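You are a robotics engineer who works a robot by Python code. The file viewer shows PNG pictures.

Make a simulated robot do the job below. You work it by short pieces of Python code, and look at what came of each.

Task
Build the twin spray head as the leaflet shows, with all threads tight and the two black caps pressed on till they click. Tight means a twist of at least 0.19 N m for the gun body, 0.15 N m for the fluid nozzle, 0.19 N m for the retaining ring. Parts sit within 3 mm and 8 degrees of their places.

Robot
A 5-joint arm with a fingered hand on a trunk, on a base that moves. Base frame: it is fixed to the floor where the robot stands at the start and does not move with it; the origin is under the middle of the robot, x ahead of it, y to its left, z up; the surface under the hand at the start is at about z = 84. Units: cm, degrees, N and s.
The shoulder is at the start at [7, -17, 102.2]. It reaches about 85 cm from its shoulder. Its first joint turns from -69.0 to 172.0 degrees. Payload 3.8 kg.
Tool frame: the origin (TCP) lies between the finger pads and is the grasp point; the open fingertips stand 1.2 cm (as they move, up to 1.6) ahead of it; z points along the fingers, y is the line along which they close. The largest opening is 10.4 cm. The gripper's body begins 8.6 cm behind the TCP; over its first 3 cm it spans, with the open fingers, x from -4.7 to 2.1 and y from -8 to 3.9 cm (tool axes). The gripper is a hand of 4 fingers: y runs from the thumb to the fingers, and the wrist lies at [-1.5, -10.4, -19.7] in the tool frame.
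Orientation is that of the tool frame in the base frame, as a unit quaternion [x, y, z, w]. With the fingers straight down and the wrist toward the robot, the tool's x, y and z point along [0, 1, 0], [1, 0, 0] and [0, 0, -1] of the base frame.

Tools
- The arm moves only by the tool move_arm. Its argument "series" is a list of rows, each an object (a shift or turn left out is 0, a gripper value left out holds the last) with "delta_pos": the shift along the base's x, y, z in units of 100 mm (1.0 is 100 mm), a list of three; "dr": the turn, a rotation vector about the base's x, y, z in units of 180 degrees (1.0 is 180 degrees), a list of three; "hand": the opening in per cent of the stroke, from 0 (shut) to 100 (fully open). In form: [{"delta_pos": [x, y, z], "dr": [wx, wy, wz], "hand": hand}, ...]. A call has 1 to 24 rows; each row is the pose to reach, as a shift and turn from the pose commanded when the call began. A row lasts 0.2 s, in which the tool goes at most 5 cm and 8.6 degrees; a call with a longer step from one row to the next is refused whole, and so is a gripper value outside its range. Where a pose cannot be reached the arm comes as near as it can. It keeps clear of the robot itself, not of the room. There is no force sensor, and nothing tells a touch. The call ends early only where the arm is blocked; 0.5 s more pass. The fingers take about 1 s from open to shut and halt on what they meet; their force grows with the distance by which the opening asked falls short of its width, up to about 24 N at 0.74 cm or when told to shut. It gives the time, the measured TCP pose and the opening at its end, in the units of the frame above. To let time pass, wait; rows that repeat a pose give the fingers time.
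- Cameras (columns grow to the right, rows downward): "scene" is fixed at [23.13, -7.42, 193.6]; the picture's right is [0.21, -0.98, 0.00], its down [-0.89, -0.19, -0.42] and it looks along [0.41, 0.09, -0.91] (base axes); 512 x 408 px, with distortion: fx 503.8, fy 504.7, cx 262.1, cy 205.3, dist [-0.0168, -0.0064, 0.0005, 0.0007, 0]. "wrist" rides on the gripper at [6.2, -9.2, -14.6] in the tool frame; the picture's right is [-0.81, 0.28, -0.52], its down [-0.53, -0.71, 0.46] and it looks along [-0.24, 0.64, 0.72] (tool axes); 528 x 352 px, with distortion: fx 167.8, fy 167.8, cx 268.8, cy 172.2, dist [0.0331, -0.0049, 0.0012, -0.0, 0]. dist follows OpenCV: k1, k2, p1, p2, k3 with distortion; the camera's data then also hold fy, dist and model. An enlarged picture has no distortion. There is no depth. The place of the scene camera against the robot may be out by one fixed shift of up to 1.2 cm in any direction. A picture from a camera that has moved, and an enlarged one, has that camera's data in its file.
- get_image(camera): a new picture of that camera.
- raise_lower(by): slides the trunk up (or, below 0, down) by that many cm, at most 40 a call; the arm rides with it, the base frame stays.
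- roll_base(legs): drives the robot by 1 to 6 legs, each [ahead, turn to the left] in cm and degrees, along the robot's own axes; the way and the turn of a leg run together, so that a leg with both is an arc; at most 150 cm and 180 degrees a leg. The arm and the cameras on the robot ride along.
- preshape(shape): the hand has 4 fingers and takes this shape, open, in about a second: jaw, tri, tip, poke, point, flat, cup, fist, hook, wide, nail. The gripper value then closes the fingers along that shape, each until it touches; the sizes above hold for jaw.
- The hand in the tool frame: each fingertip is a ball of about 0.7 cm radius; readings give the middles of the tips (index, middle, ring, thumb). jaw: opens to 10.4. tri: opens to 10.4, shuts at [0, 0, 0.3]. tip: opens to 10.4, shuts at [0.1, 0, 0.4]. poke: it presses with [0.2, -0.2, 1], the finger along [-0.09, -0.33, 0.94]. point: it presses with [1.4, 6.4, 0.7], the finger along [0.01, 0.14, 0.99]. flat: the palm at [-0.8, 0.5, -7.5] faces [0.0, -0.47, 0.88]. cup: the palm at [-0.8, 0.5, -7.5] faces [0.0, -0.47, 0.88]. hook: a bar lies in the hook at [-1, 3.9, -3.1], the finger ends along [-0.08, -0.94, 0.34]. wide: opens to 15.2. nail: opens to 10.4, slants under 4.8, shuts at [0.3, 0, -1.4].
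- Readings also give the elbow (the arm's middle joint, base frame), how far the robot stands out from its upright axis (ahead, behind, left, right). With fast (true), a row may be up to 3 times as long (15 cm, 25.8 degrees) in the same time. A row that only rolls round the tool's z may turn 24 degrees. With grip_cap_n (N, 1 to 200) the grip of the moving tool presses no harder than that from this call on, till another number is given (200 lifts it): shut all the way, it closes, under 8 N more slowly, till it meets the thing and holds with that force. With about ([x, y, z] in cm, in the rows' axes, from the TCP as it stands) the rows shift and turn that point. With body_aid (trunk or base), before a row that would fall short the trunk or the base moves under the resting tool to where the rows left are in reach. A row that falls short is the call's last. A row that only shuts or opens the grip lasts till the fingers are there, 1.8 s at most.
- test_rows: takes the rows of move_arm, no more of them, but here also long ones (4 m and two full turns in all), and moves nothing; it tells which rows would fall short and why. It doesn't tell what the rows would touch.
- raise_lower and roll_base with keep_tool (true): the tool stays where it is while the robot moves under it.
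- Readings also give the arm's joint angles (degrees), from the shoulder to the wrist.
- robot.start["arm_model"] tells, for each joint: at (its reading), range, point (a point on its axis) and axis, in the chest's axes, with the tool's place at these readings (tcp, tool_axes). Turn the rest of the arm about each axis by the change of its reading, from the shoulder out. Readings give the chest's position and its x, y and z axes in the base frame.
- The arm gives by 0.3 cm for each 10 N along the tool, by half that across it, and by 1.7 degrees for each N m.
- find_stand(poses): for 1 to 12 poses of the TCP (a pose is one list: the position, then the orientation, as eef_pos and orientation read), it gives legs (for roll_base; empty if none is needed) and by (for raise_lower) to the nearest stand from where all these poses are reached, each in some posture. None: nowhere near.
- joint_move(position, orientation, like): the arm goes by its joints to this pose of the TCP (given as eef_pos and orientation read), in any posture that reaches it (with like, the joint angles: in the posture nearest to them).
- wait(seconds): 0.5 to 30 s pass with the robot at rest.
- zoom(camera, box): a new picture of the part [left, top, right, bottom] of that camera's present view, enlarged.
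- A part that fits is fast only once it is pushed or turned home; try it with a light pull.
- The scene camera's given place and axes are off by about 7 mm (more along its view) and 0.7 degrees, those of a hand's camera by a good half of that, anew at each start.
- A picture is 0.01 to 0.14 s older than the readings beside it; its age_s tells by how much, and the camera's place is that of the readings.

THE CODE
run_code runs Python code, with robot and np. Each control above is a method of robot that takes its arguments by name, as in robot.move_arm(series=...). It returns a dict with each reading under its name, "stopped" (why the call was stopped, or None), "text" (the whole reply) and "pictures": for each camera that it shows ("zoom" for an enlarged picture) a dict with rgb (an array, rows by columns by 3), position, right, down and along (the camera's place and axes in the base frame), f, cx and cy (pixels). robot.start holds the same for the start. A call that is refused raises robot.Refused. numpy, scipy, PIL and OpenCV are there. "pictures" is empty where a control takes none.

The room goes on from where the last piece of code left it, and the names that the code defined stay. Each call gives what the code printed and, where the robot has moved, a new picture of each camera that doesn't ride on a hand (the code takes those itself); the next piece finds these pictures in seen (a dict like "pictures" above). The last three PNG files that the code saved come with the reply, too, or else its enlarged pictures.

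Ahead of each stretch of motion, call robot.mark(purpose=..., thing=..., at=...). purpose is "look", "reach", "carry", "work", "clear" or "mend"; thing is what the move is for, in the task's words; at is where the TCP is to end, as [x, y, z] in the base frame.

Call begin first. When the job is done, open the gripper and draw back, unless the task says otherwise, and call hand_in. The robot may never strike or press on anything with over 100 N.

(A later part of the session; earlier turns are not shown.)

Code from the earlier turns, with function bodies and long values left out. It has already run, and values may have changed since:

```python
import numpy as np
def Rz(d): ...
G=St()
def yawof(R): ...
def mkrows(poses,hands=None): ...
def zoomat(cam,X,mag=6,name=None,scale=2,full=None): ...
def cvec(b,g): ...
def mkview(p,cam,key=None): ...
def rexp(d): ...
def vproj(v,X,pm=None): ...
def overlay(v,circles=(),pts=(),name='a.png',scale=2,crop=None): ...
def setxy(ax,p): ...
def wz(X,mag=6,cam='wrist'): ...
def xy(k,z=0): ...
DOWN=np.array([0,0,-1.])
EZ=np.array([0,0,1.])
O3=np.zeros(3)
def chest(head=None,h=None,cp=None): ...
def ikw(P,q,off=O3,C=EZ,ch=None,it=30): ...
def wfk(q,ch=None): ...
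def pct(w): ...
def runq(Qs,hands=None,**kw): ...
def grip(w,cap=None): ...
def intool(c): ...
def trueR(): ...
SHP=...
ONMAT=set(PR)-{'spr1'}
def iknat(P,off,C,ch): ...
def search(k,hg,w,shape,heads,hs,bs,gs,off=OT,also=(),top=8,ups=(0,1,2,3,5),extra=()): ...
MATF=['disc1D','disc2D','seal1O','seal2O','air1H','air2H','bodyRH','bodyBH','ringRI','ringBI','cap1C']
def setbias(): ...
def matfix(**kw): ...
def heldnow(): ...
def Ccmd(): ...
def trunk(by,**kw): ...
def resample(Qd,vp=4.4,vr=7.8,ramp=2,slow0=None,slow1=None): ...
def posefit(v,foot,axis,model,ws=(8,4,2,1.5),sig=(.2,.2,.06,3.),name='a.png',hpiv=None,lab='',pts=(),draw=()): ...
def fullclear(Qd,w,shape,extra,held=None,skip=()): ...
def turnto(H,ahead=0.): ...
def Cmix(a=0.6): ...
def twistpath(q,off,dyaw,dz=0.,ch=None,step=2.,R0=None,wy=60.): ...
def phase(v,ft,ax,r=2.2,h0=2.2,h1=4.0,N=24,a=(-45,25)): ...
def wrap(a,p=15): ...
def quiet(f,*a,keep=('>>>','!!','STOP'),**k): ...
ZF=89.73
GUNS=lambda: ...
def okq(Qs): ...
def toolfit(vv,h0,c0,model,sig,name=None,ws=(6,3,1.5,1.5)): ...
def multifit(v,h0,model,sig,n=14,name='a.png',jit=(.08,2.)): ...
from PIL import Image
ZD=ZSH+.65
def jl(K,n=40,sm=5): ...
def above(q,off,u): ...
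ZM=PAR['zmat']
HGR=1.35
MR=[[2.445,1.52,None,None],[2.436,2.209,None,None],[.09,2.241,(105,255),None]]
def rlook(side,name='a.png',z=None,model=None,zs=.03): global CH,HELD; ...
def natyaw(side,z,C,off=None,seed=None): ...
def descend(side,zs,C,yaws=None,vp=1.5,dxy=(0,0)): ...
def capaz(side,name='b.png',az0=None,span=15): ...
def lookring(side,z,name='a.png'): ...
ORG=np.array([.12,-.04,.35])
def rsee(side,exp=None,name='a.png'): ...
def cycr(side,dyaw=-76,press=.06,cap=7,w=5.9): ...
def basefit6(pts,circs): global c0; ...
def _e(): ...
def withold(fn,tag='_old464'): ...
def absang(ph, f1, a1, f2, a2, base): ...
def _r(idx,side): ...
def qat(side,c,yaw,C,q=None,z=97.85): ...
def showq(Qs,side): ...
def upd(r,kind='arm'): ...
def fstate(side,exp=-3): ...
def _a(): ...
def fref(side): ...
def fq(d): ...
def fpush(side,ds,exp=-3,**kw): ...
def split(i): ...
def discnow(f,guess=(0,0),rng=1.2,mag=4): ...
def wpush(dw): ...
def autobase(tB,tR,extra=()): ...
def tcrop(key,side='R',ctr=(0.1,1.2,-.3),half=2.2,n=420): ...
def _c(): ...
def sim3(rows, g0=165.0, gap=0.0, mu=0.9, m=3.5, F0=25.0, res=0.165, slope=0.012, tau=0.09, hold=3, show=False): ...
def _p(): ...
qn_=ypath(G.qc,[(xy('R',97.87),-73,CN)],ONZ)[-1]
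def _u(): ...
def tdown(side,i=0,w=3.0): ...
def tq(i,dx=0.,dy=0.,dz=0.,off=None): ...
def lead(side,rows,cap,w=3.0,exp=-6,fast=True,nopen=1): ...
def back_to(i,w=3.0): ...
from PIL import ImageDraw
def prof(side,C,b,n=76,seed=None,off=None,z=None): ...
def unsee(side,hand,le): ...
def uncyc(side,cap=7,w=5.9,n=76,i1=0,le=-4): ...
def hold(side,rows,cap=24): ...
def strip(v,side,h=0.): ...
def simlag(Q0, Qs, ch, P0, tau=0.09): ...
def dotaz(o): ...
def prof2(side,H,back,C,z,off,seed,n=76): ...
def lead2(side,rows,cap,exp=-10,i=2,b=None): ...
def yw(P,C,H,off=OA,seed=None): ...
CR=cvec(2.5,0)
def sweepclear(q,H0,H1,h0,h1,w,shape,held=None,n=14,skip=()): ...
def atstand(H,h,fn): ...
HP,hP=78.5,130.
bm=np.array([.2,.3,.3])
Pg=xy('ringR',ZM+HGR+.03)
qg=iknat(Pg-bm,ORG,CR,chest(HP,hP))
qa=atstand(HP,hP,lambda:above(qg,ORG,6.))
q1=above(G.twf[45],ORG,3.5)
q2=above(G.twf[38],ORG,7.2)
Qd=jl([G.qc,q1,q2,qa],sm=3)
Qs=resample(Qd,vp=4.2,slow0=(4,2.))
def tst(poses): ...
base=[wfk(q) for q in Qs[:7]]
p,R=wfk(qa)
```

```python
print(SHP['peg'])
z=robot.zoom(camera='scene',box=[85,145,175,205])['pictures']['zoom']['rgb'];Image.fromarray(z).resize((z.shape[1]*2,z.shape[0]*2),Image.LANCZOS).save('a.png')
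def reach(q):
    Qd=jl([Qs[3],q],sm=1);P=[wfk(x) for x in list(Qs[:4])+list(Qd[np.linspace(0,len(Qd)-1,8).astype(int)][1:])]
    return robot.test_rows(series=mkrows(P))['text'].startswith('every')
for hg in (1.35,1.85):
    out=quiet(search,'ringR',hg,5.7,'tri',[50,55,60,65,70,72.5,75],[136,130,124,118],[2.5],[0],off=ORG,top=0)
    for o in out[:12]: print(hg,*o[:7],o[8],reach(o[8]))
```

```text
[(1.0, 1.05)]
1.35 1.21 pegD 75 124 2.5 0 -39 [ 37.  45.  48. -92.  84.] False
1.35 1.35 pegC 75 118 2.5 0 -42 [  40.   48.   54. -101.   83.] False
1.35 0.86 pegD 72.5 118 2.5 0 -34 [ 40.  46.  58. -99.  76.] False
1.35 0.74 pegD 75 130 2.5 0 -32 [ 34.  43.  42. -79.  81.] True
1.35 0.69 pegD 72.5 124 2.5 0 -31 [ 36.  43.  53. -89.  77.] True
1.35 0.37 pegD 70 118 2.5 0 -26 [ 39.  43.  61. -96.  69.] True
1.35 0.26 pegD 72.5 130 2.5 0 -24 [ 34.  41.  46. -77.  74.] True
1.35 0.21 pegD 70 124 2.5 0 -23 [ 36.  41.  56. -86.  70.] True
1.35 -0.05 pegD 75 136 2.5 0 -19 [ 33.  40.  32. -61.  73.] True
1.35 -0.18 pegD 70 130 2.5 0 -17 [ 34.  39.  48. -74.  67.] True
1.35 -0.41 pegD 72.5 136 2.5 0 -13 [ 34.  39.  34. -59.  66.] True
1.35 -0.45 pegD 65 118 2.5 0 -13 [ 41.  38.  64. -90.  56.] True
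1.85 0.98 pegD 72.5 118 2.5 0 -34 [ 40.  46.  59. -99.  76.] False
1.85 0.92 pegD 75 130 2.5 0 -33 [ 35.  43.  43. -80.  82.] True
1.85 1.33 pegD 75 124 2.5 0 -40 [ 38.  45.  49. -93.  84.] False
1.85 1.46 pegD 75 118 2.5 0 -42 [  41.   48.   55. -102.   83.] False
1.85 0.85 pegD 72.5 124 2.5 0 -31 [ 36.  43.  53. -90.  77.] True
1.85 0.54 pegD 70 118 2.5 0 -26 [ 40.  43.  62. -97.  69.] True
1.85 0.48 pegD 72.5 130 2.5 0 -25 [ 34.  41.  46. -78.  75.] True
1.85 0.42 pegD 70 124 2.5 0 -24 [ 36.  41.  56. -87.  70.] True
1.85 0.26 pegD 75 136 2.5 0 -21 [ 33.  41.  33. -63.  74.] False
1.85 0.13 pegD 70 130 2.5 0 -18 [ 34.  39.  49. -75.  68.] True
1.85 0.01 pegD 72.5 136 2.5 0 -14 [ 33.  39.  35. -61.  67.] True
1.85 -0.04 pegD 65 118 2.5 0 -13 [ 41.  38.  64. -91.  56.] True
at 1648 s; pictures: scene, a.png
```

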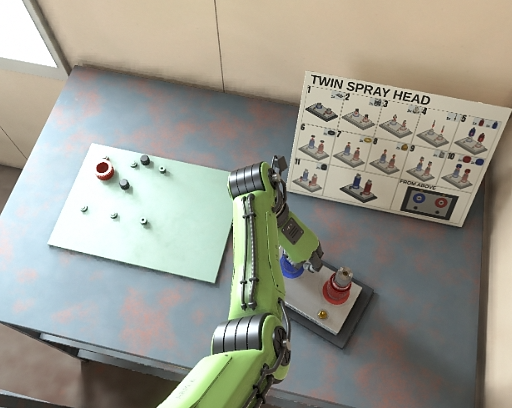

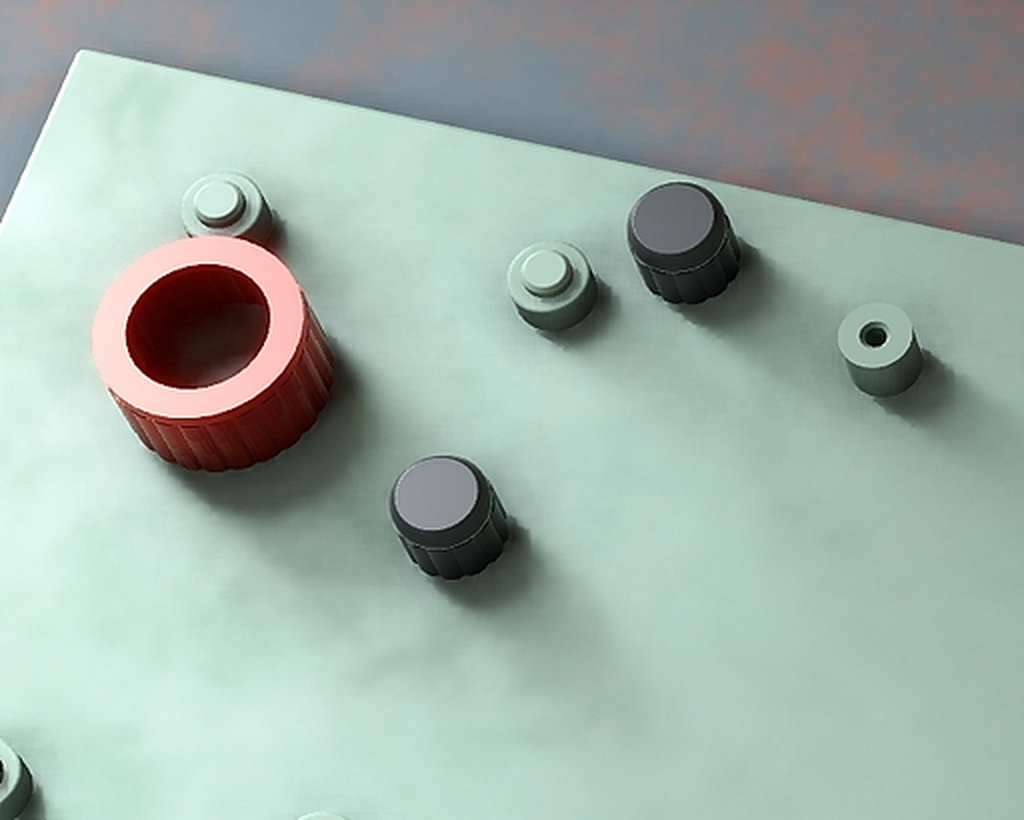

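```python
SHP['peg']=[(.95,.7),(.5,1.08)]
HP,hP=71.5,128.3;bm=np.array([.15,.4,.3]);HG2=1.6;Pg=xy('ringR',ZM+HG2)
for H_,d_ in ((HP,0),(HP+.7,0),(HP-.7,0),(HP,-.5)):
    qg=iknat(Pg-bm-[d_,0,0],ORG,CR,chest(H_,hP));qa=atstand(H_,hP,lambda:above(qg,ORG,5.5));print(qg.round(),qa.round(),round(yawof(wfk(qg,chest(H_,hP))[1])),reach(qg),reach(qa),atstand(H_,hP,lambda:fullclear([qg],5.7,'tri',[],skip=('ringR',))))
qg=iknat(Pg-bm,ORG,CR,chest(HP,hP));qa=atstand(HP,hP,lambda:above(qg,ORG,5.5))
Qd=jl([G.qc,q1,q2,qa],sm=3)
print(fullclear(Qd,5.9,'tri',GUNS()));print(sweepclear(qa,G.head,HP,148.3,148.3,5.9,'tri'),sweepclear(qa,HP,HP,148.3,hP,5.9,'tri'))
Qs2=resample(Qd,vp=4.2,slow0=(5,1.9));print(len(Qs2),okq(Qs2)['text'][:130])
for q in Qs2: print((wfk(q)[0]+G.bias-xy('B',0)).round(1),round(yawof(wfk(q)[1])),end=' ')
print(min(L['chest position'][2] for L in G.log),[(L['time_s'],L['robot x, y, heading'],L['chest position'][2]) for L in G.log if L['chest position'][2]<140][-5:])
```

```text
[ 34.  41.  50. -81.  74.] [ 35.  43.  58. -90.  72.] -25 True True {'pegD': (0.84, 0.0), 'table': (0.97, 0.0), 'pegC': (1.79, 0.0), 'cap1': (2.9, 0.0), 'cap2': (3.85, 0.0)}
[ 34.  41.  49. -81.  76.] [ 35.  44.  57. -91.  74.] -27 True True {'pegD': (0.97, 0.0), 'table': (0.97, 0.0), 'pegC': (1.7, 0.0), 'cap1': (2.85, 0.0), 'cap2': (3.73, 0.0)}
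[ 34.  40.  51. -80.  72.] [ 35.  43.  59. -89.  70.] -23 True True {'pegD': (0.71, 0.0), 'table': (0.97, 0.0), 'pegC': (1.9, 0.0), 'cap1': (2.95, 0.0), 'cap2': (3.97, 0.0)}
[ 34.  41.  48. -79.  73.] [ 35.  43.  56. -89.  71.] -24 True True {'pegD': (0.78, 0.0), 'table': (0.97, 0.0), 'pegC': (1.82, 0.0), 'cap1': (3.16, 0.0), 'cap2': (3.82, 0.0)}
{'gunB': (0.5, 0.06), 'gunR': (2.94, 0.06)}
{} {'ringR': (3.8, np.float64(1.0))}
11 every row is in reach
fingertips at the last pose, as now bent (base frame): [[75.4, -18.4, 111.7], [73.8, -19.0, 111.7], [70.8, -
[-0.1 -0.1 97.6] -111 [-0.1 -0.2 99.1] -103 [ -0.2  -0.1 100.8] -97 [ -0.1  -0.1 102.9] -93 [  2.3  -1.1 105. ] -87 [  5.5  -2.9 106.5] -82 [  8.5  -4.8 108.2] -77 [ 11.2  -7.1 110.1] -73 [ 12.6  -8.6 111.4] -70 [ 13.3  -9.4 112.1] -69 [ 13.5  -9.6 112.3] -68 102.29 [(594.7, [1.25, 16.79, 28.0], 138.32), (597.2, [1.25, 16.79, 28.0], 138.32), (598.9, [1.25, 16.79, 28.0], 138.32), (599.7, [1.25, 16.79, 28.0], 137.0), (600.8, [1.25, 16.79, 28.0], 137.02)]
at 1648 s; pictures: scene
```

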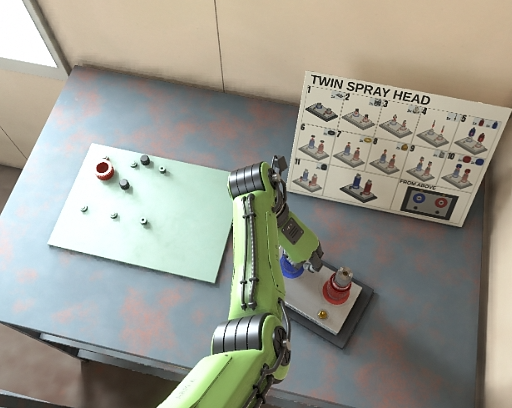

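```python
robot.mark(purpose='reach',thing='red retaining ring',at=[float(x) for x in Pg+[0,0,.35]])
assert runq(Qs2);turnto(HP);print(wfk(G.qc)[0],G.p)
trunk(hP-G.cp[2]);G.freeze=True;print(G.cp,G.head);matfix(verbose=True,minn=50)
f0=xy('ringR',ZM);v=wz(f0+[0,0,1.3],4.2);ft,ax=posefit(v,f0,EZ,MR,name='a.png',sig=(.25,.25,.03,.5));print(ft,intool(ft+[0,0,HG2+5.5]),G.bias)
def horncheck(name='b.png'):
    vs=mkview(zoomat('scene',(xy('B',100)+xy('R',100))/2,6),'scene')
    im=overlay(vs,[(xy(s_,ZD+3.27),1.25) for s_ in 'BR'],[],name=None);d=ImageDraw.Draw(im)
    u=np.array([np.cos(np.radians(G.pax)),np.sin(np.radians(G.pax)),0]);a_,b_=[(vproj(vs,(xy(s_,101.15)+u*k_)[None])[0]+.5)*2 for s_,k_ in(('B',-2.5),('R',2.5))];d.line([*a_,*b_],fill=(255,0,255),width=1);im.save(name);return vs
VS2=horncheck()
```

```text
base [ -0.09   16.    148.286] 70.58 t 1653.0 q-qc [ 1.19  0.21 -1.38  0.22 -0.45]
[ 75.004  41.537 111.84 ] [ 75.41  41.6  112.17]
trunk 148.286 -> 128.35 t 1656.0
[ -0.105  16.035 128.312] 70.56123654831342
  ringRI [-0.09  0.04] -0.003 90 0.2 ok
fix [('ringRI', 0.2)] no []
bias [0.42  0.067 0.411] rot [ 0.29  0.3  -0.35] q-qc [ 1.29  0.21 -1.48  0.32 -0.55] vc [ 0.07 -0.03  0.03]
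 moved [ 0.02   0.002 -0.023] piv [ 0.015 -0.002 -0.023] axis [-0.003 -0.002  1.   ] tilt 0.2 inliers [57, 57, 42] []
[74.736 43.223 84.679] [ 1.142 -1.317  0.509] [0.42  0.067 0.411]
at 1656 s; pictures: scene, a.png, b.png
```

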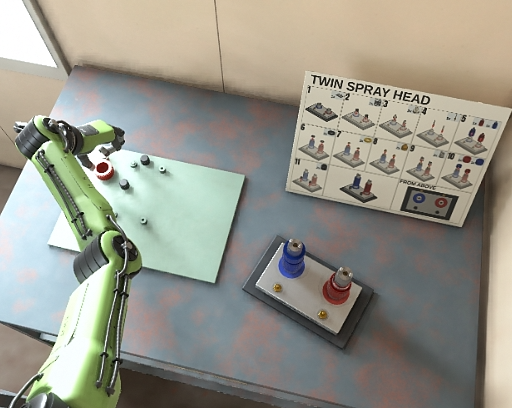

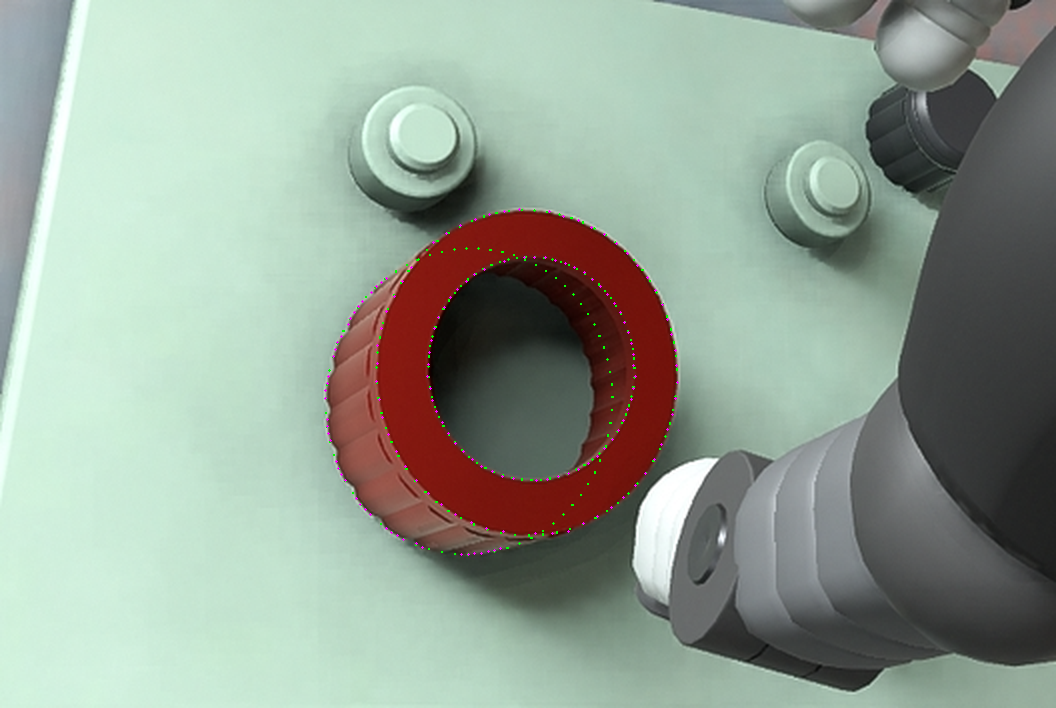

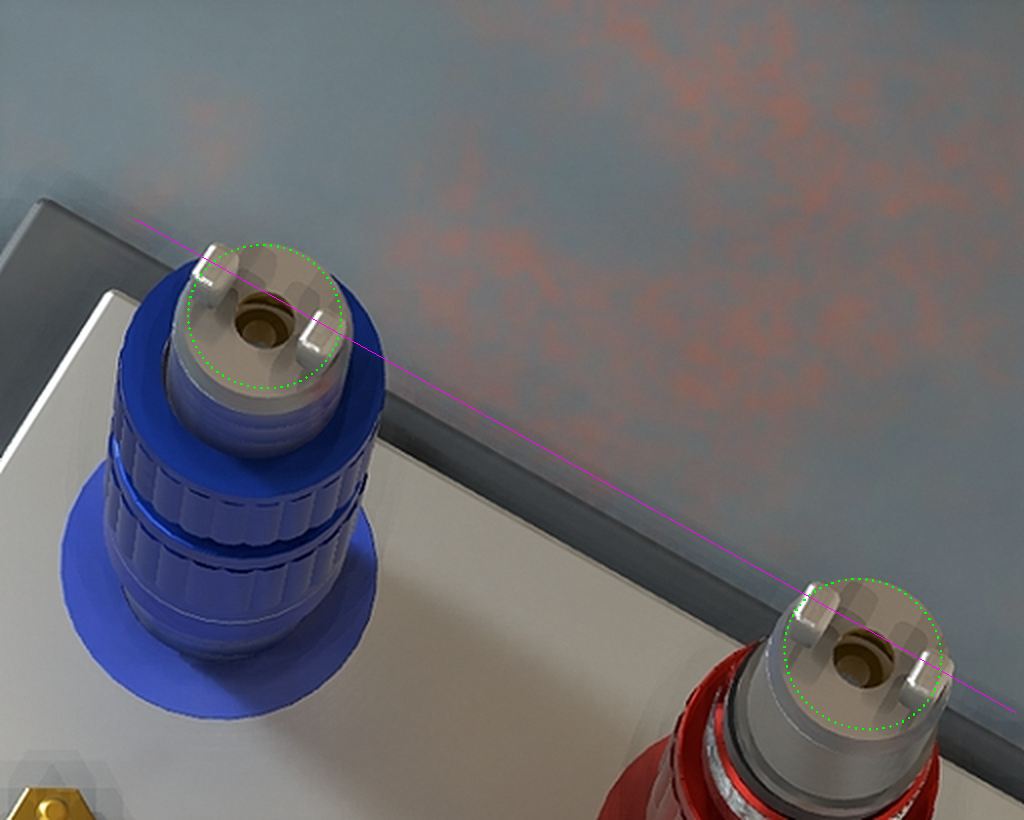

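```python
setxy('ringR',ft);Pg=xy('ringR',ZM+HG2);qg=iknat(Pg-G.bias,ORG,CR,chest());print(qg.round(),yawof(wfk(qg)[1]),fullclear([qg],5.7,'tri',[],skip=('ringR',)))
qb=ikw(Pg-G.bias+[0,0,2.0],qg,ORG,CR)[0];qc_=ikw(Pg-G.bias+[0,0,3.6],qg,ORG,CR)[0]
Qd=jl([G.qc,qc_,qb],sm=2);Qs=resample(Qd,vp=2,ramp=1);print(fullclear(Qd,5.7,'tri',[]),okq(Qs+0)['text'][:30],okq(np.r_[Qs,[qg]])['text'][:30])
runq(Qs,[pct(5.7)]*len(Qs));matfix(minn=50);print(intool(Pg+[0,0,2.0]),yawof(trueR()),(trueR().T@DOWN).round(3))
```

```text
[ 33.  40.  51. -79.  71.] -21.796211846623574 {'pegD': (0.31, 0.0), 'table': (0.86, 0.0), 'pegC': (2.26, 0.0), 'cap1': (2.94, 0.0)}
{'ringR': (0.44, 0.94), 'pegD': (1.78, 0.94), 'table': (2.86, 0.94), 'pegC': (3.08, 0.94)} every row is in reach
fingerti every row is in reach
fingerti
fix [('ringRI', 0.2)] no []
bias [ 0.325 -0.046  0.164] rot [-0.    0.36 -0.48] q-qc [ 0.98  0.17 -1.28  0.19 -0.28] vc [ 0.01  0.12 -0.12]
[ 0.262 -0.012  0.101] -24.505419464235594 [0.003 0.049 0.999]
at 1657 s; pictures: scene, 3809_zoom.png
```

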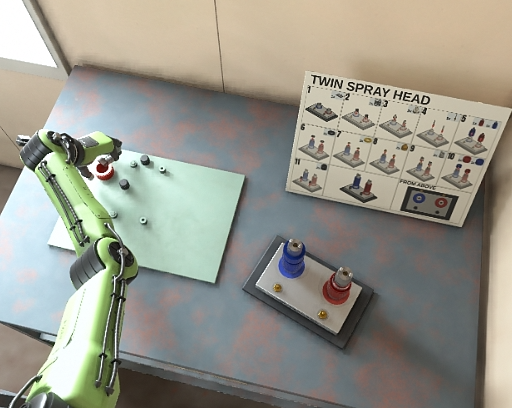

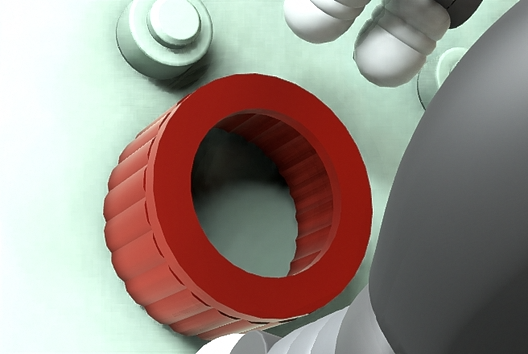

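```python
G.bias=np.array([.34,-.02,.24]);qg=ikw(Pg-G.bias,qg,ORG,CR)[0];Qd=jl([G.qc,ikw(Pg-G.bias+[0,0,1.2],qg,ORG,CR)[0],qg],sm=1.5);runq(resample(Qd,vp=1.2,ramp=1));matfix(minn=40);print(intool(Pg))
assert np.linalg.norm(intool(Pg)[:2]-ORG[:2])<.28
grip(0,7);robot.mark(purpose='carry',thing='red retaining ring',at=[float(x) for x in xy('R',97.5)])
setbias();HELD=intool(xy('ringR',ZM));CH=trueR().T@DOWN;ft,ax=heldnow();v=wz(ft+ax*1.6,4.2);HELD,CH=multifit(v,HELD,MR,(.2,.2,.05,1.5),jit=(.15,2.));ft,ax=heldnow();print(HELD,CH,ft,ax,trueR().T@DOWN)
toolfit(v,HELD,CH,MR,(.2,.2,.05,1.5),name='a.png')
```

```text
fix [] no []
bias [0.428 0.049 0.319] rot [ 0.17  0.37 -0.55] q-qc [ 1.44  0.17 -1.75  0.31 -0.52] vc [0. 0. 0.]
[ 0.022 -0.09   0.432]
opening 3.89 [[0.87, 2.64, 0.39], [-0.88, 2.66, 0.39], [-2.47, -0.64, -5.84], [-0.02, -2.92, 0.22]]
bias [0.429 0.049 0.339] rot [ 0.18  0.35 -0.57] q-qc [ 1.44  0.17 -1.75  0.31 -0.52] vc [0. 0. 0.]
[(np.int64(105), array([0.04, 0.01]), array([0.006, 0.048])), (np.int64(104), array([ 0.04, -0.  ]), array([0.004, 0.045])), (np.int64(103), array([0.04, 0.01]), array([0.005, 0.048])), (np.int64(102), array([0.04, 0.  ]), array([0.004, 0.047]))]
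[0.04  0.006 2.037] [0.005 0.048 0.999] [74.758 43.236 84.714] [ 0.    -0.006  1.   ] [-0.001  0.05   0.999]
at 1660 s; pictures: scene, a.png
```

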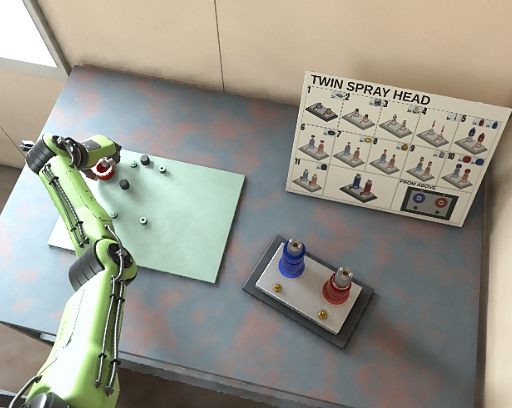

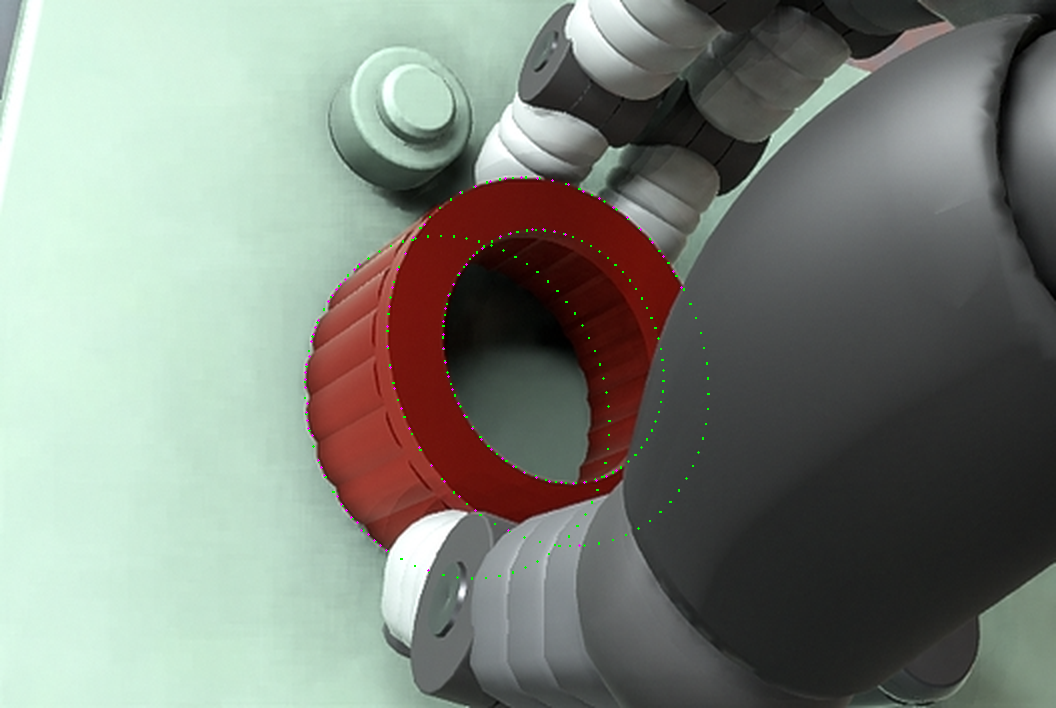

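```python
ONMAT.discard('ringR');MATF=[f for f in MATF if f!='ringRI'];C_=Ccmd();HR=19.3;bR=np.array([.4,-.15,.35])
qt=ikw(xy('R',102.6)-bR,qn_+[6,0,0,-15,10],HELD,C_,chest(HR,148.3))[0];print(qt.round(),yawof(wfk(qt,chest(HR,148.3))[1]))
print(sweepclear(qt,G.head,HR,148.3,148.3,3.9,'tri',held=[(.4,.5),(1.9,2.3)],n=60))
trunk(148.3-G.cp[2]);print(G.st['opening'],heldnow()[0])
Qd=jl([G.qc,qt],sm=2);print(fullclear(Qd,3.9,'tri',GUNS(),held=[(.4,.5),(1.9,2.3)]),min((wfk(q)[0]+wfk(q)[1]@HELD)[2] for q in Qd))
Qs=resample(Qd,vp=4.2);t=okq(Qs)['text'];print(len(Qs),t[:100]);assert t.startswith('every') and G.st['opening']>3.4
runq(Qs);turnto(HR-.9);G.freeze=True;ft,ax=rlook('R')
```

```text
[  15.   34.   84. -112.  105.] -98.53165577878946
{'gunB': (0.72, np.float64(0.8)), 'gunR': (0.72, np.float64(0.98))}
trunk 128.3125 -> 148.24 t 1662.5
3.8 [ 74.784  43.211 104.553]
{} 102.2350000092864
7 every row is in reach
fingertips at the last pose, as now bent (base frame): [[62.4, 38.2, 104.1], [
base [ -0.06   16.03  148.285] 17.61 t 1666.9 q-qc [ 0.74  0.21 -0.78  0.15 -0.12]
fix [('discB', 0.2), ('discR', 0.3)] no []
bias [ 0.338 -0.348  0.252] rot [-0.03  0.03 -0.47] q-qc [ 0.74  0.21 -0.78  0.15 -0.12] vc [0.08 0.02 0.01]
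HELD [ 0.165 -0.028  2.033] [0.032 0.051 0.998] foot [ -0.851  -1.815 102.492] top off [-0.904 -1.781] [-0.023  0.015  1.   ] yaw -100.7 3.79
at 1667 s; pictures: scene, a.png
```

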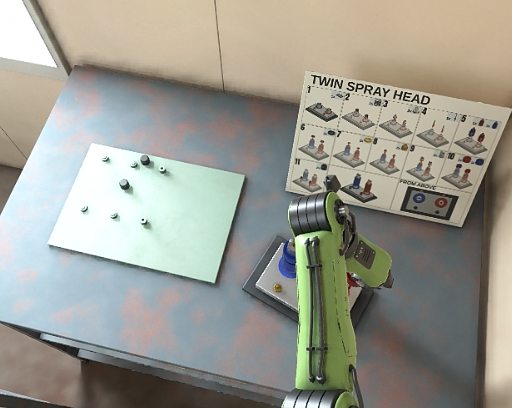

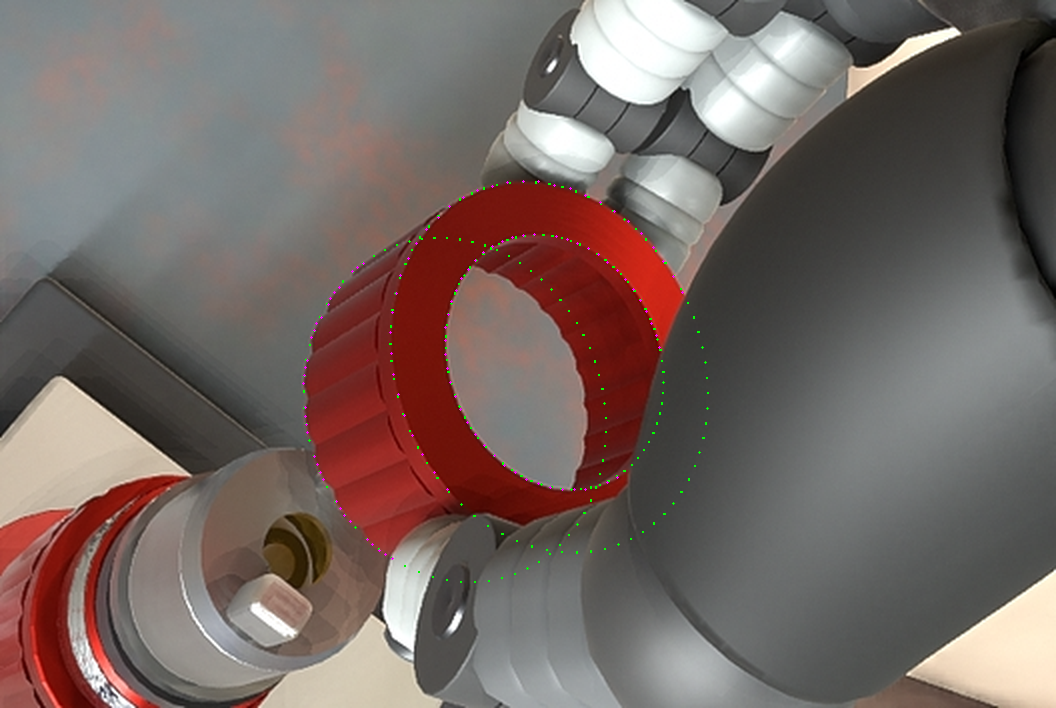

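```python
turnto(19.3);G.freeze=True;ft,ax=rlook('R');C_=Cmix(.8);print(C_,[natyaw('R',z,C_,seed=G.qc) for z in(102.4,101,99.2,98,97,96)])
```

```text
base [ -0.13   16.1   148.293] 19.33 t 1668.2 q-qc [ 0.74  0.21 -0.88  0.15 -0.12]
fix [('discB', 0.3), ('discR', 0.3)] no []
bias [ 0.454 -0.369  0.245] rot [-0.02 -0.06 -0.38] q-qc [ 0.74  0.21 -0.88  0.15 -0.12] vc [ 0.15 -0.07  0.05]
HELD [ 0.163 -0.035  2.029] [0.032 0.05  0.998] foot [  0.179  -0.106 102.497] top off [ 0.119 -0.074] [-0.026  0.014  1.   ] yaw -98.9 3.79
[0.028 0.049 0.998] [None, np.float64(-92.29532876442312), np.float64(-80.70162170643508), np.float64(-74.98591247033978), np.float64(-70.70922607428143), np.float64(-66.74502425746799)]
at 1668 s; pictures: scene, a.png
```

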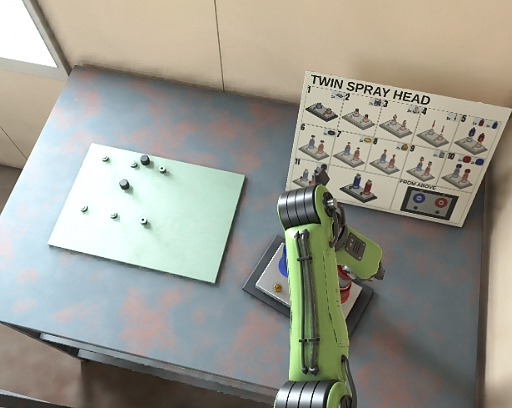

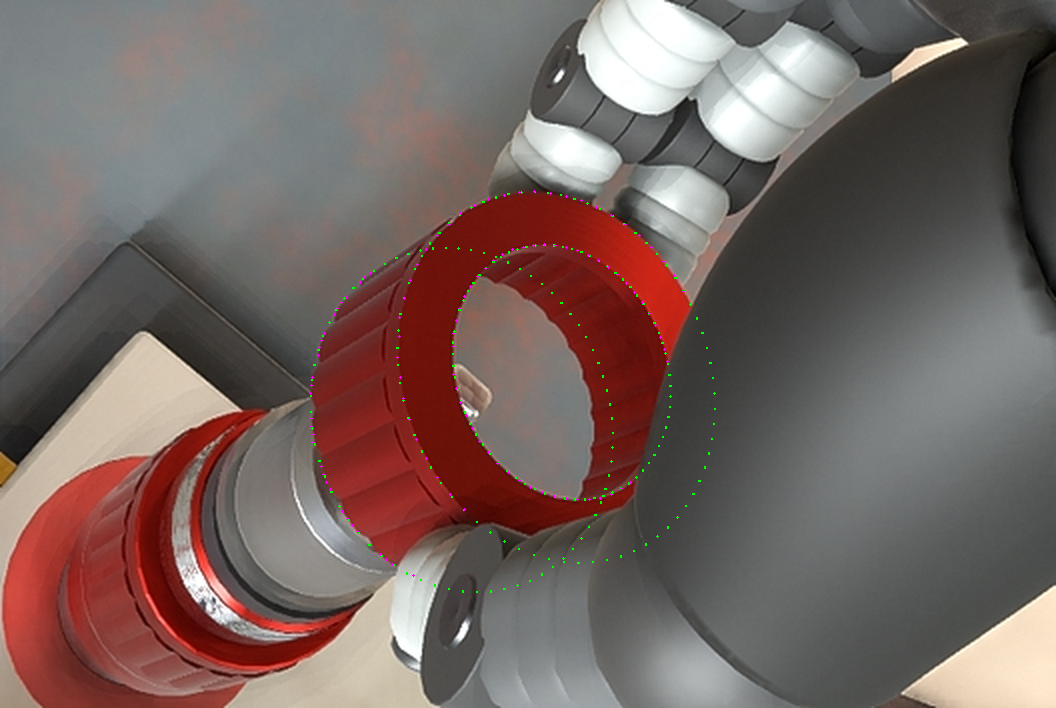

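```python
G.bias=G.bias*.6+.4*np.array([.45,-.15,.33]);descend('R',[100.8,99.15],C_,yaws=[-87,-76]);ft,ax=rlook('R')
```

```text
yaws [-87 -76] end tilt 0.53
fix [('discR', 0.3)] no ['discB']
bias [ 0.377 -0.429  0.211] rot [-0.25 -0.02 -0.52] q-qc [ 0.7   0.2  -0.89  0.07 -0.01] vc [-0.05  0.05 -0.04]
HELD [ 0.159 -0.038  2.03 ] [0.032 0.049 0.998] foot [-0.08  -0.153 99.081] top off [-0.089 -0.125] [-0.004  0.012  1.   ] yaw -76.5 3.79
at 1670 s; pictures: scene, a.png
```

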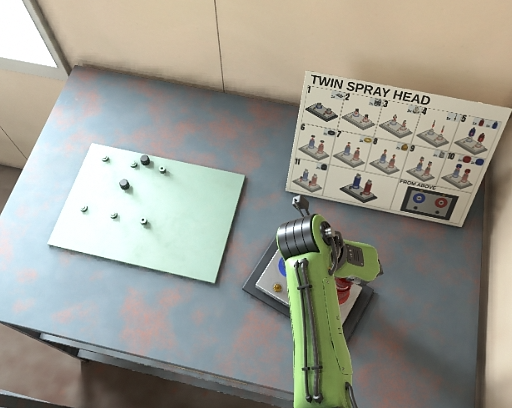

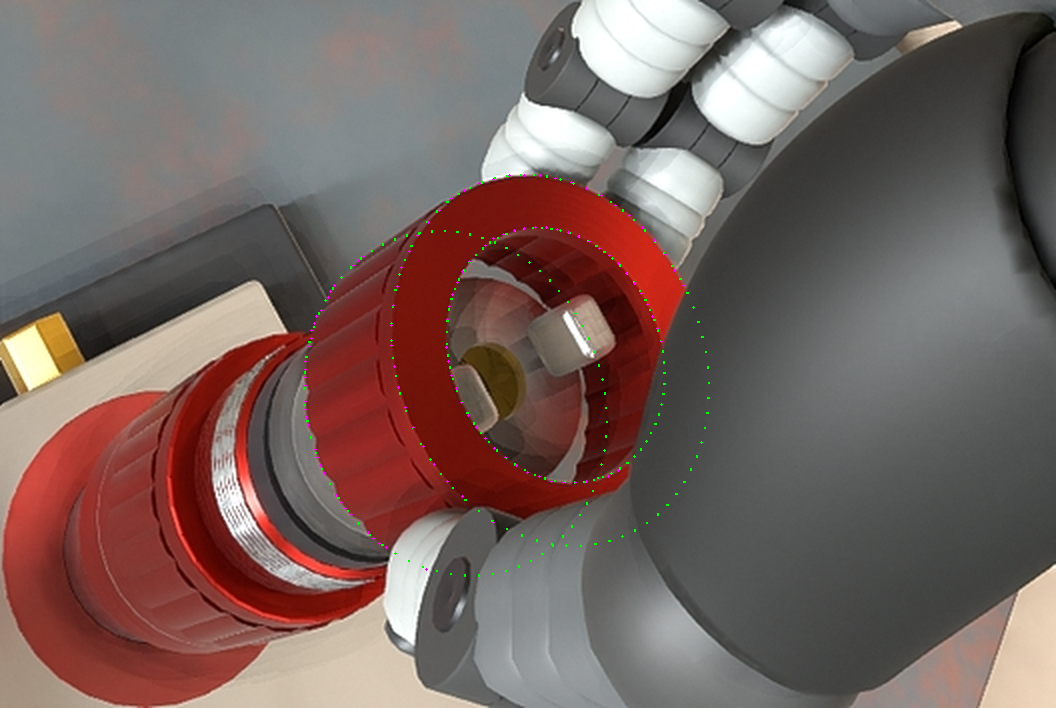

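```python
C_=Cmix(.8);G.bias=G.bias+[0,.04,0];descend('R',[98.75,97.95],C_,yaws=[-73.5,-70],vp=.7);ft,ax=rlook('R')
```

```text
yaws [-73.5 -70. ] end tilt 0.60
fix [('discR', 0.3)] no ['discB']
bias [ 0.411 -0.42   0.195] rot [-0.06 -0.06 -0.42] q-qc [ 0.64  0.21 -0.76  0.07  0.01] vc [-0.01 -0.1   0.  ]
HELD [ 0.161 -0.01   2.041] [0.035 0.051 0.998] foot [ 0.048 -0.061 97.922] top off [ 0.035 -0.036] [-0.006  0.011  1.   ] yaw -70.4 3.79
at 1671 s; pictures: scene, a.png
```

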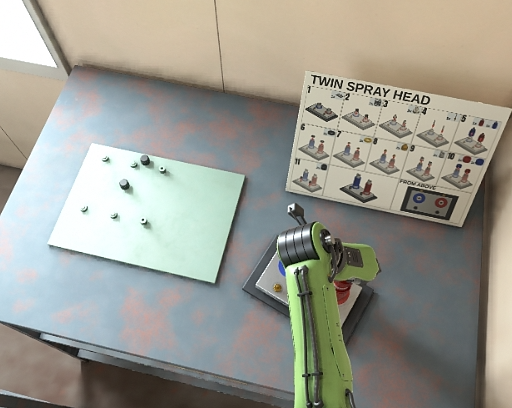

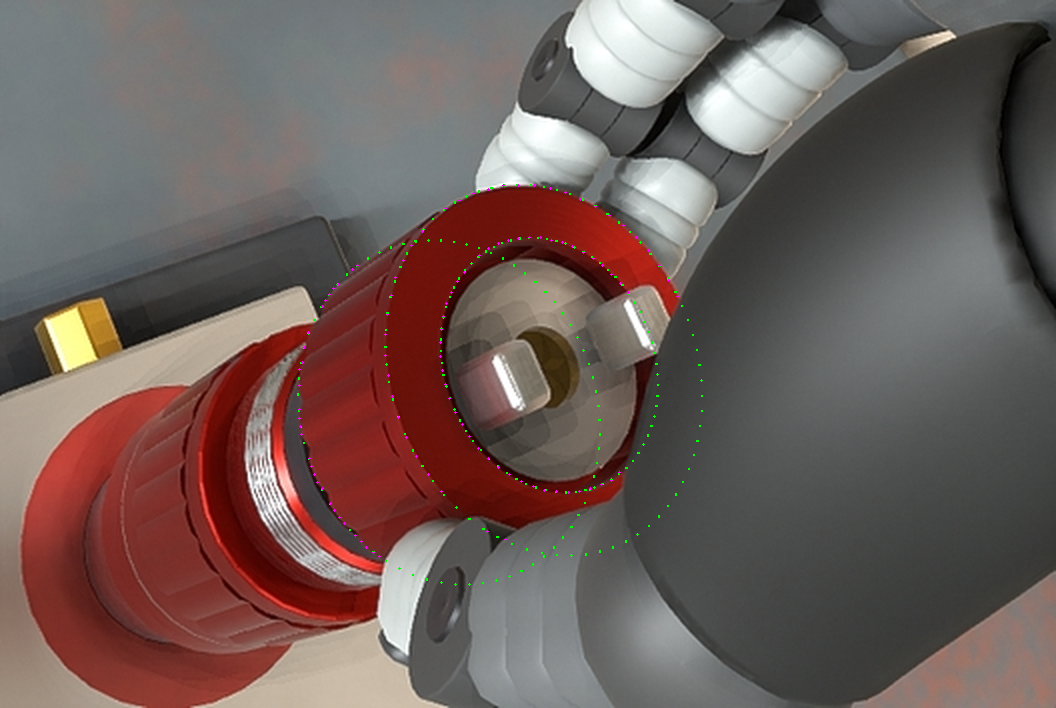

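```python
C_=Cmix(.7);descend('R',[96.9,95.85],C_,yaws=[-67.5,-65.5],vp=.9);ft,ax=rlook('R',zs=.1);capaz('R')
```

```text
yaws [-67.5 -65.5] end tilt 0.07
fix [('discR', 0.2)] no ['discB']
bias [ 0.384 -0.38   0.229] rot [-0.21 -0.11 -0.62] q-qc [ 0.68  0.24 -0.69  0.    0.02] vc [ 0.11 -0.11  0.05]
HELD [ 0.169 -0.034  2.019] [0.033 0.046 0.998] foot [-0.02   0.055 95.907] top off [-0.016  0.056] [0.002 0.    1.   ] yaw -66.1 3.79
  cap [0.002 0.055] Traceback (most recent call last):
  File "code302", line 26, in hornfit
    v2=pview(v,ft,tiltR(ax));A=az0+np.arange(-span,span+.1,.5);s=np.array([hornscore(v2,a)+(hornscore(v2,a+180) if both else 0) for a in A]);a=A[s.argmax()]
                                                                           ~~~~~~~~~^^^^^^
  File "code302", line 15, in hornscore
    U,N=hornout(v2,az,P);g=lambda X:np.stack([map_coordinates(v2['sm'][...,i],[X[:,1],X[:,0]],order=1,mode='nearest') for i in range(3)],-1)
        ~~~~~~~^^^^^^^^^
  File "code302", line 12, in hornout
    U=vproj(v2,hornpts(az,P));Hh=U[ConvexHull(U).vertices];Hh=np.r_[Hh,Hh[:1]];L=np.r_[0,np.cumsum(np.linalg.norm(np.diff(Hh,axis=0),axis=1))];s=np.linspace(0,L[-1],n,endpoint=False)
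               ~~~~~~~^^^^^^
  File "code302", line 7, in hornpts
    th=np.radians(np.arange(0,360,15));rr=P['rr']
                                          ~^^^^^^
TypeError: 'float' object is not subscriptable
at 1672 s; pictures: scene, a.png
```

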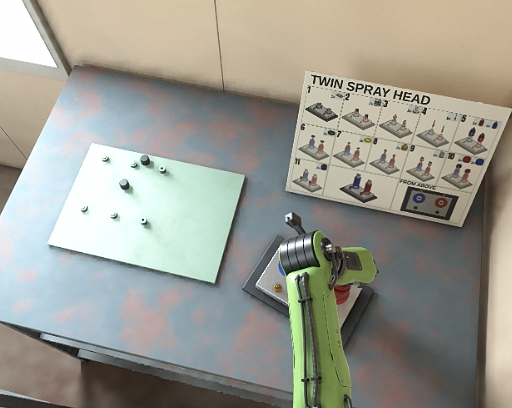

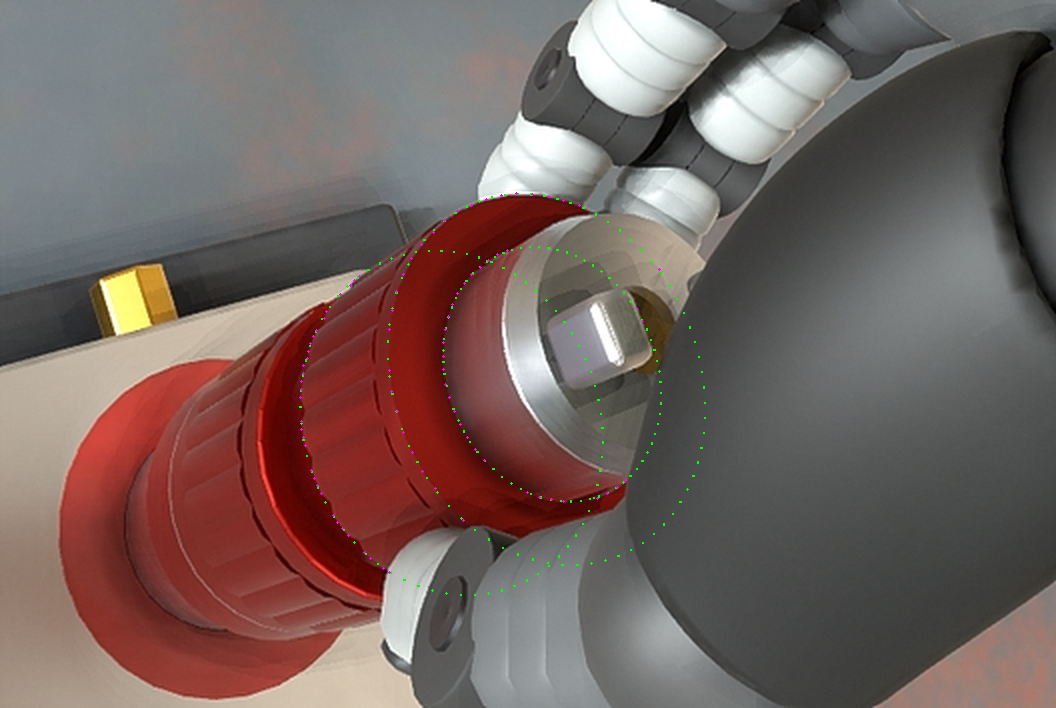

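```python
HP=dict(rc=1.02,t=.24,w=.375,h=4.33,rr=.1);capaz('R')
descend('R',[95.45],Cmix(.5),yaws=[-64.5],vp=.4);ft,ax=rlook('R',zs=.2)
ft,ax,ph=lookring('R',95.6);OR=HELD-CH*(HELD[2]-.35);print(OR,G.cmd[1].T@DOWN,phase(G.vr,xy('R',ZF),EZ))
Qd,res=twistpath(G.qc,OR,-76,-.03,step=1.);print(len(Qd),res.round(1)[::8],Qd[-1].round())
assert 95.5<ft[2]<95.68 and len(Qd)==77 and res.max()<3.6
S=dict(tot=0.,z=95.6,ph=ph[1],b=np.array([.38,-.3,.25]),zs=[],dp=np.zeros(2),C=cvec(2.7,.3),i=0,seed=G.qc.copy(),lag=4.,h=0.)
robot.mark(purpose='work',thing='red retaining ring',at=list(map(float,G.p)))
y0=yawof(trueR());G.tw=Qd;G.tw0=G.qc.copy()
Qs=resample(G.tw,ramp=1);runq(Qs,[0]*len(Qs),grip_cap_n=10)
S['z']=95.57;ft,ax,ph,seen_=rsee('R');hand=yawof(trueR())-y0;lag=wrap(ph[1]-S['ph']-hand-3,15)+3;S['tot']=hand+lag;S['ph']=ph[1];print('hand',hand,'lag',lag,ft-xy('R',0),S['hn'],intool(ft+ax*HGR),G.bias,G.st['fingertips'],phase(G.vr,xy('R',ZF),EZ))
```

```text
cap [0.001 0.056] horn az 71.2  off line 0.5 score 4.43/2.83
yaws [-64.5] end tilt 0.05
fix [('discR', 0.2)] no ['discB']
bias [ 0.406 -0.309  0.406] rot [-0.2  -0.01 -0.52] q-qc [ 0.74  0.24 -0.44 -0.36 -0.03] vc [ 0.   -0.05  0.  ]
HELD [ 0.158 -0.02   1.982] [0.034 0.046 0.998] foot [ 0.021  0.044 95.663] top off [0.026 0.042] [ 0.002 -0.001  1.   ] yaw -65.0 3.84
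fix [('discR', 0.2), ('discR', 0.2)] no ['discB']
bias [ 0.405 -0.311  0.4  ] rot [-0.2  -0.01 -0.52] q-qc [ 0.74  0.24 -0.44 -0.36 -0.03] vc [ 0.   -0.05 -0.  ]
 moved [0.021 0.016 0.01 ] piv [0.021 0.015 0.01 ] axis [-0.    -0.001  1.   ] tilt 0.1 inliers [51, 44, 36] []
   foot [ 0.021  0.016 95.61 ] intool [ 0.1  -0.06  0.68] phase ((np.float64(8.5), np.float64(0.36)), np.float64(0.3), np.float64(0.153), np.float64(2.12)) yaw -65.0
[ 0.103 -0.095  0.353] [0.034 0.051 0.998] (np.float64(12.6), np.float64(0.7))
77 [0.  1.1 1.9 2.3 2.4 2.2 1.7 0.8 0.4 1.9] [  34.   28.   41. -108.  137.]
hand -75.81560134953851 lag 2.515601349538514 [ 0.01   0.004 95.604] -4.000019912229945 [ 0.136 -0.04   0.578] [ 0.412 -0.291  0.321] [[0.89, 2.49, 0.41], [-0.79, 2.47, 0.3], [-2.54, -0.41, -6.49], [-0.04, -2.83, 0.24]] (np.float64(13.0), np.float64(0.56))
at 1675 s; pictures: scene, a.png, b.png
```

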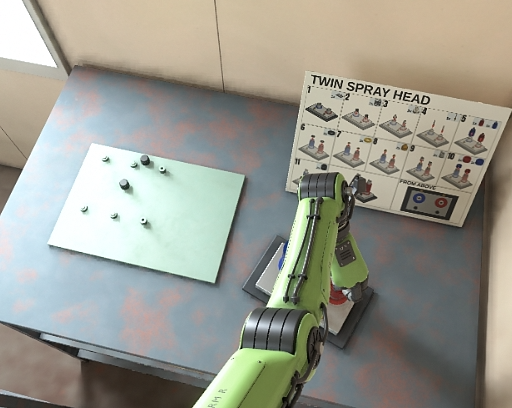

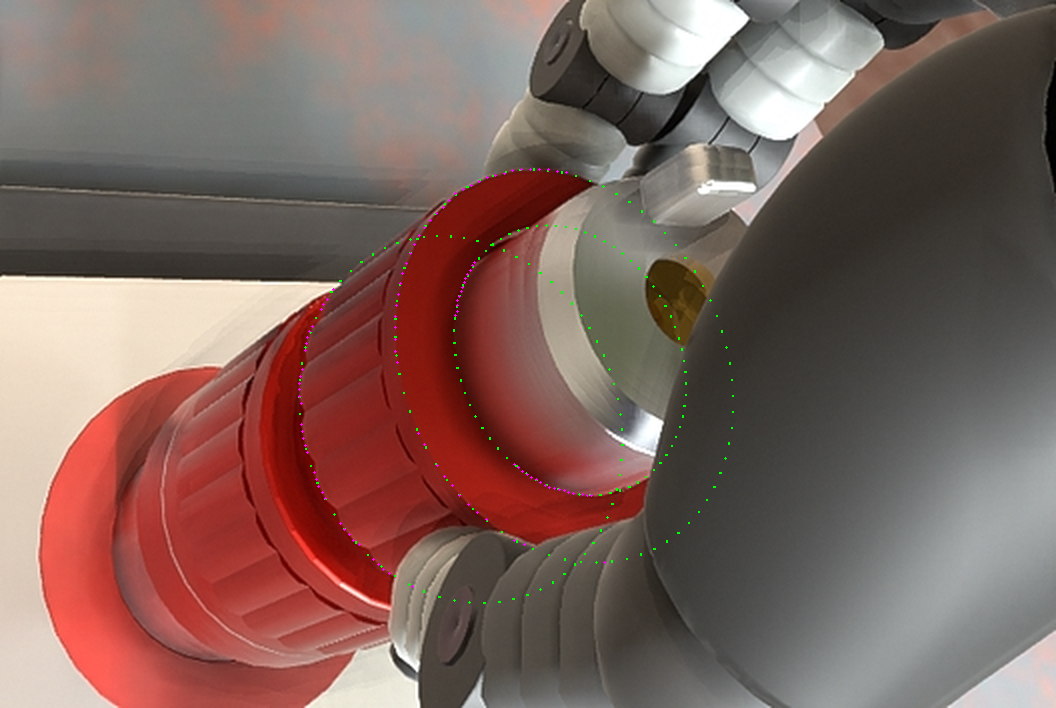

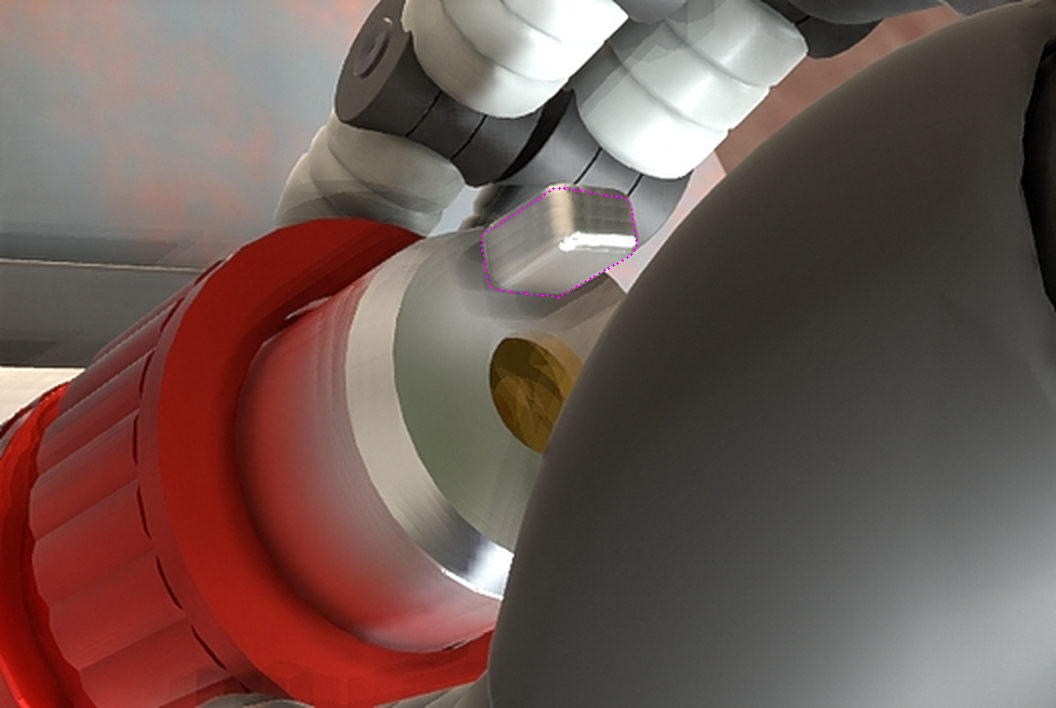

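```python
S['b']=np.array([.4,-.29,.23]);S['h']=-2.;prof('R',S['C'],S['b'])
for k in range(3):
    if not cycr('R'): print('STOP');break
```

```text
C [0.3 2.7] yaw0 -65.8 77 [0.  1.6 2.5 2.6 2.  0.6 1.4] leanx [ 0.3 -0.   0.1  0.3  0.5  0.4 -0.1] leany [2.7 4.3 5.2 5.3 4.7 3.3 1.3] [  33.   28.   42. -107.  139.]
rows 24 hand -75.7 lag 3.9 (0.2) tot -145 z 95.555 horn -4.0 it [-0.   -0.06  0.36] bias [ 0.47 -0.41  0.32] op 3.76 thumbx 0.02 rt 2.74 yawlag -0.39 t 1682
rows 24 hand -75.7 lag 1.4 (0.1) tot -219 z 95.516 horn -4.0 it [ 0.12 -0.1   0.35] bias [ 0.35 -0.32  0.29] op 3.79 thumbx -0.01 rt 2.76 yawlag -0.47 t 1690
rows 24 hand -75.7 lag 1.0 (-0.0) tot -294 z 95.490 horn -4.0 it [ 0.16 -0.07  0.33] bias [ 0.36 -0.28  0.28] op 3.78 thumbx -0.02 rt 2.75 yawlag -0.24 t 1697
at 1697 s; pictures: scene, a.png, b.png
```

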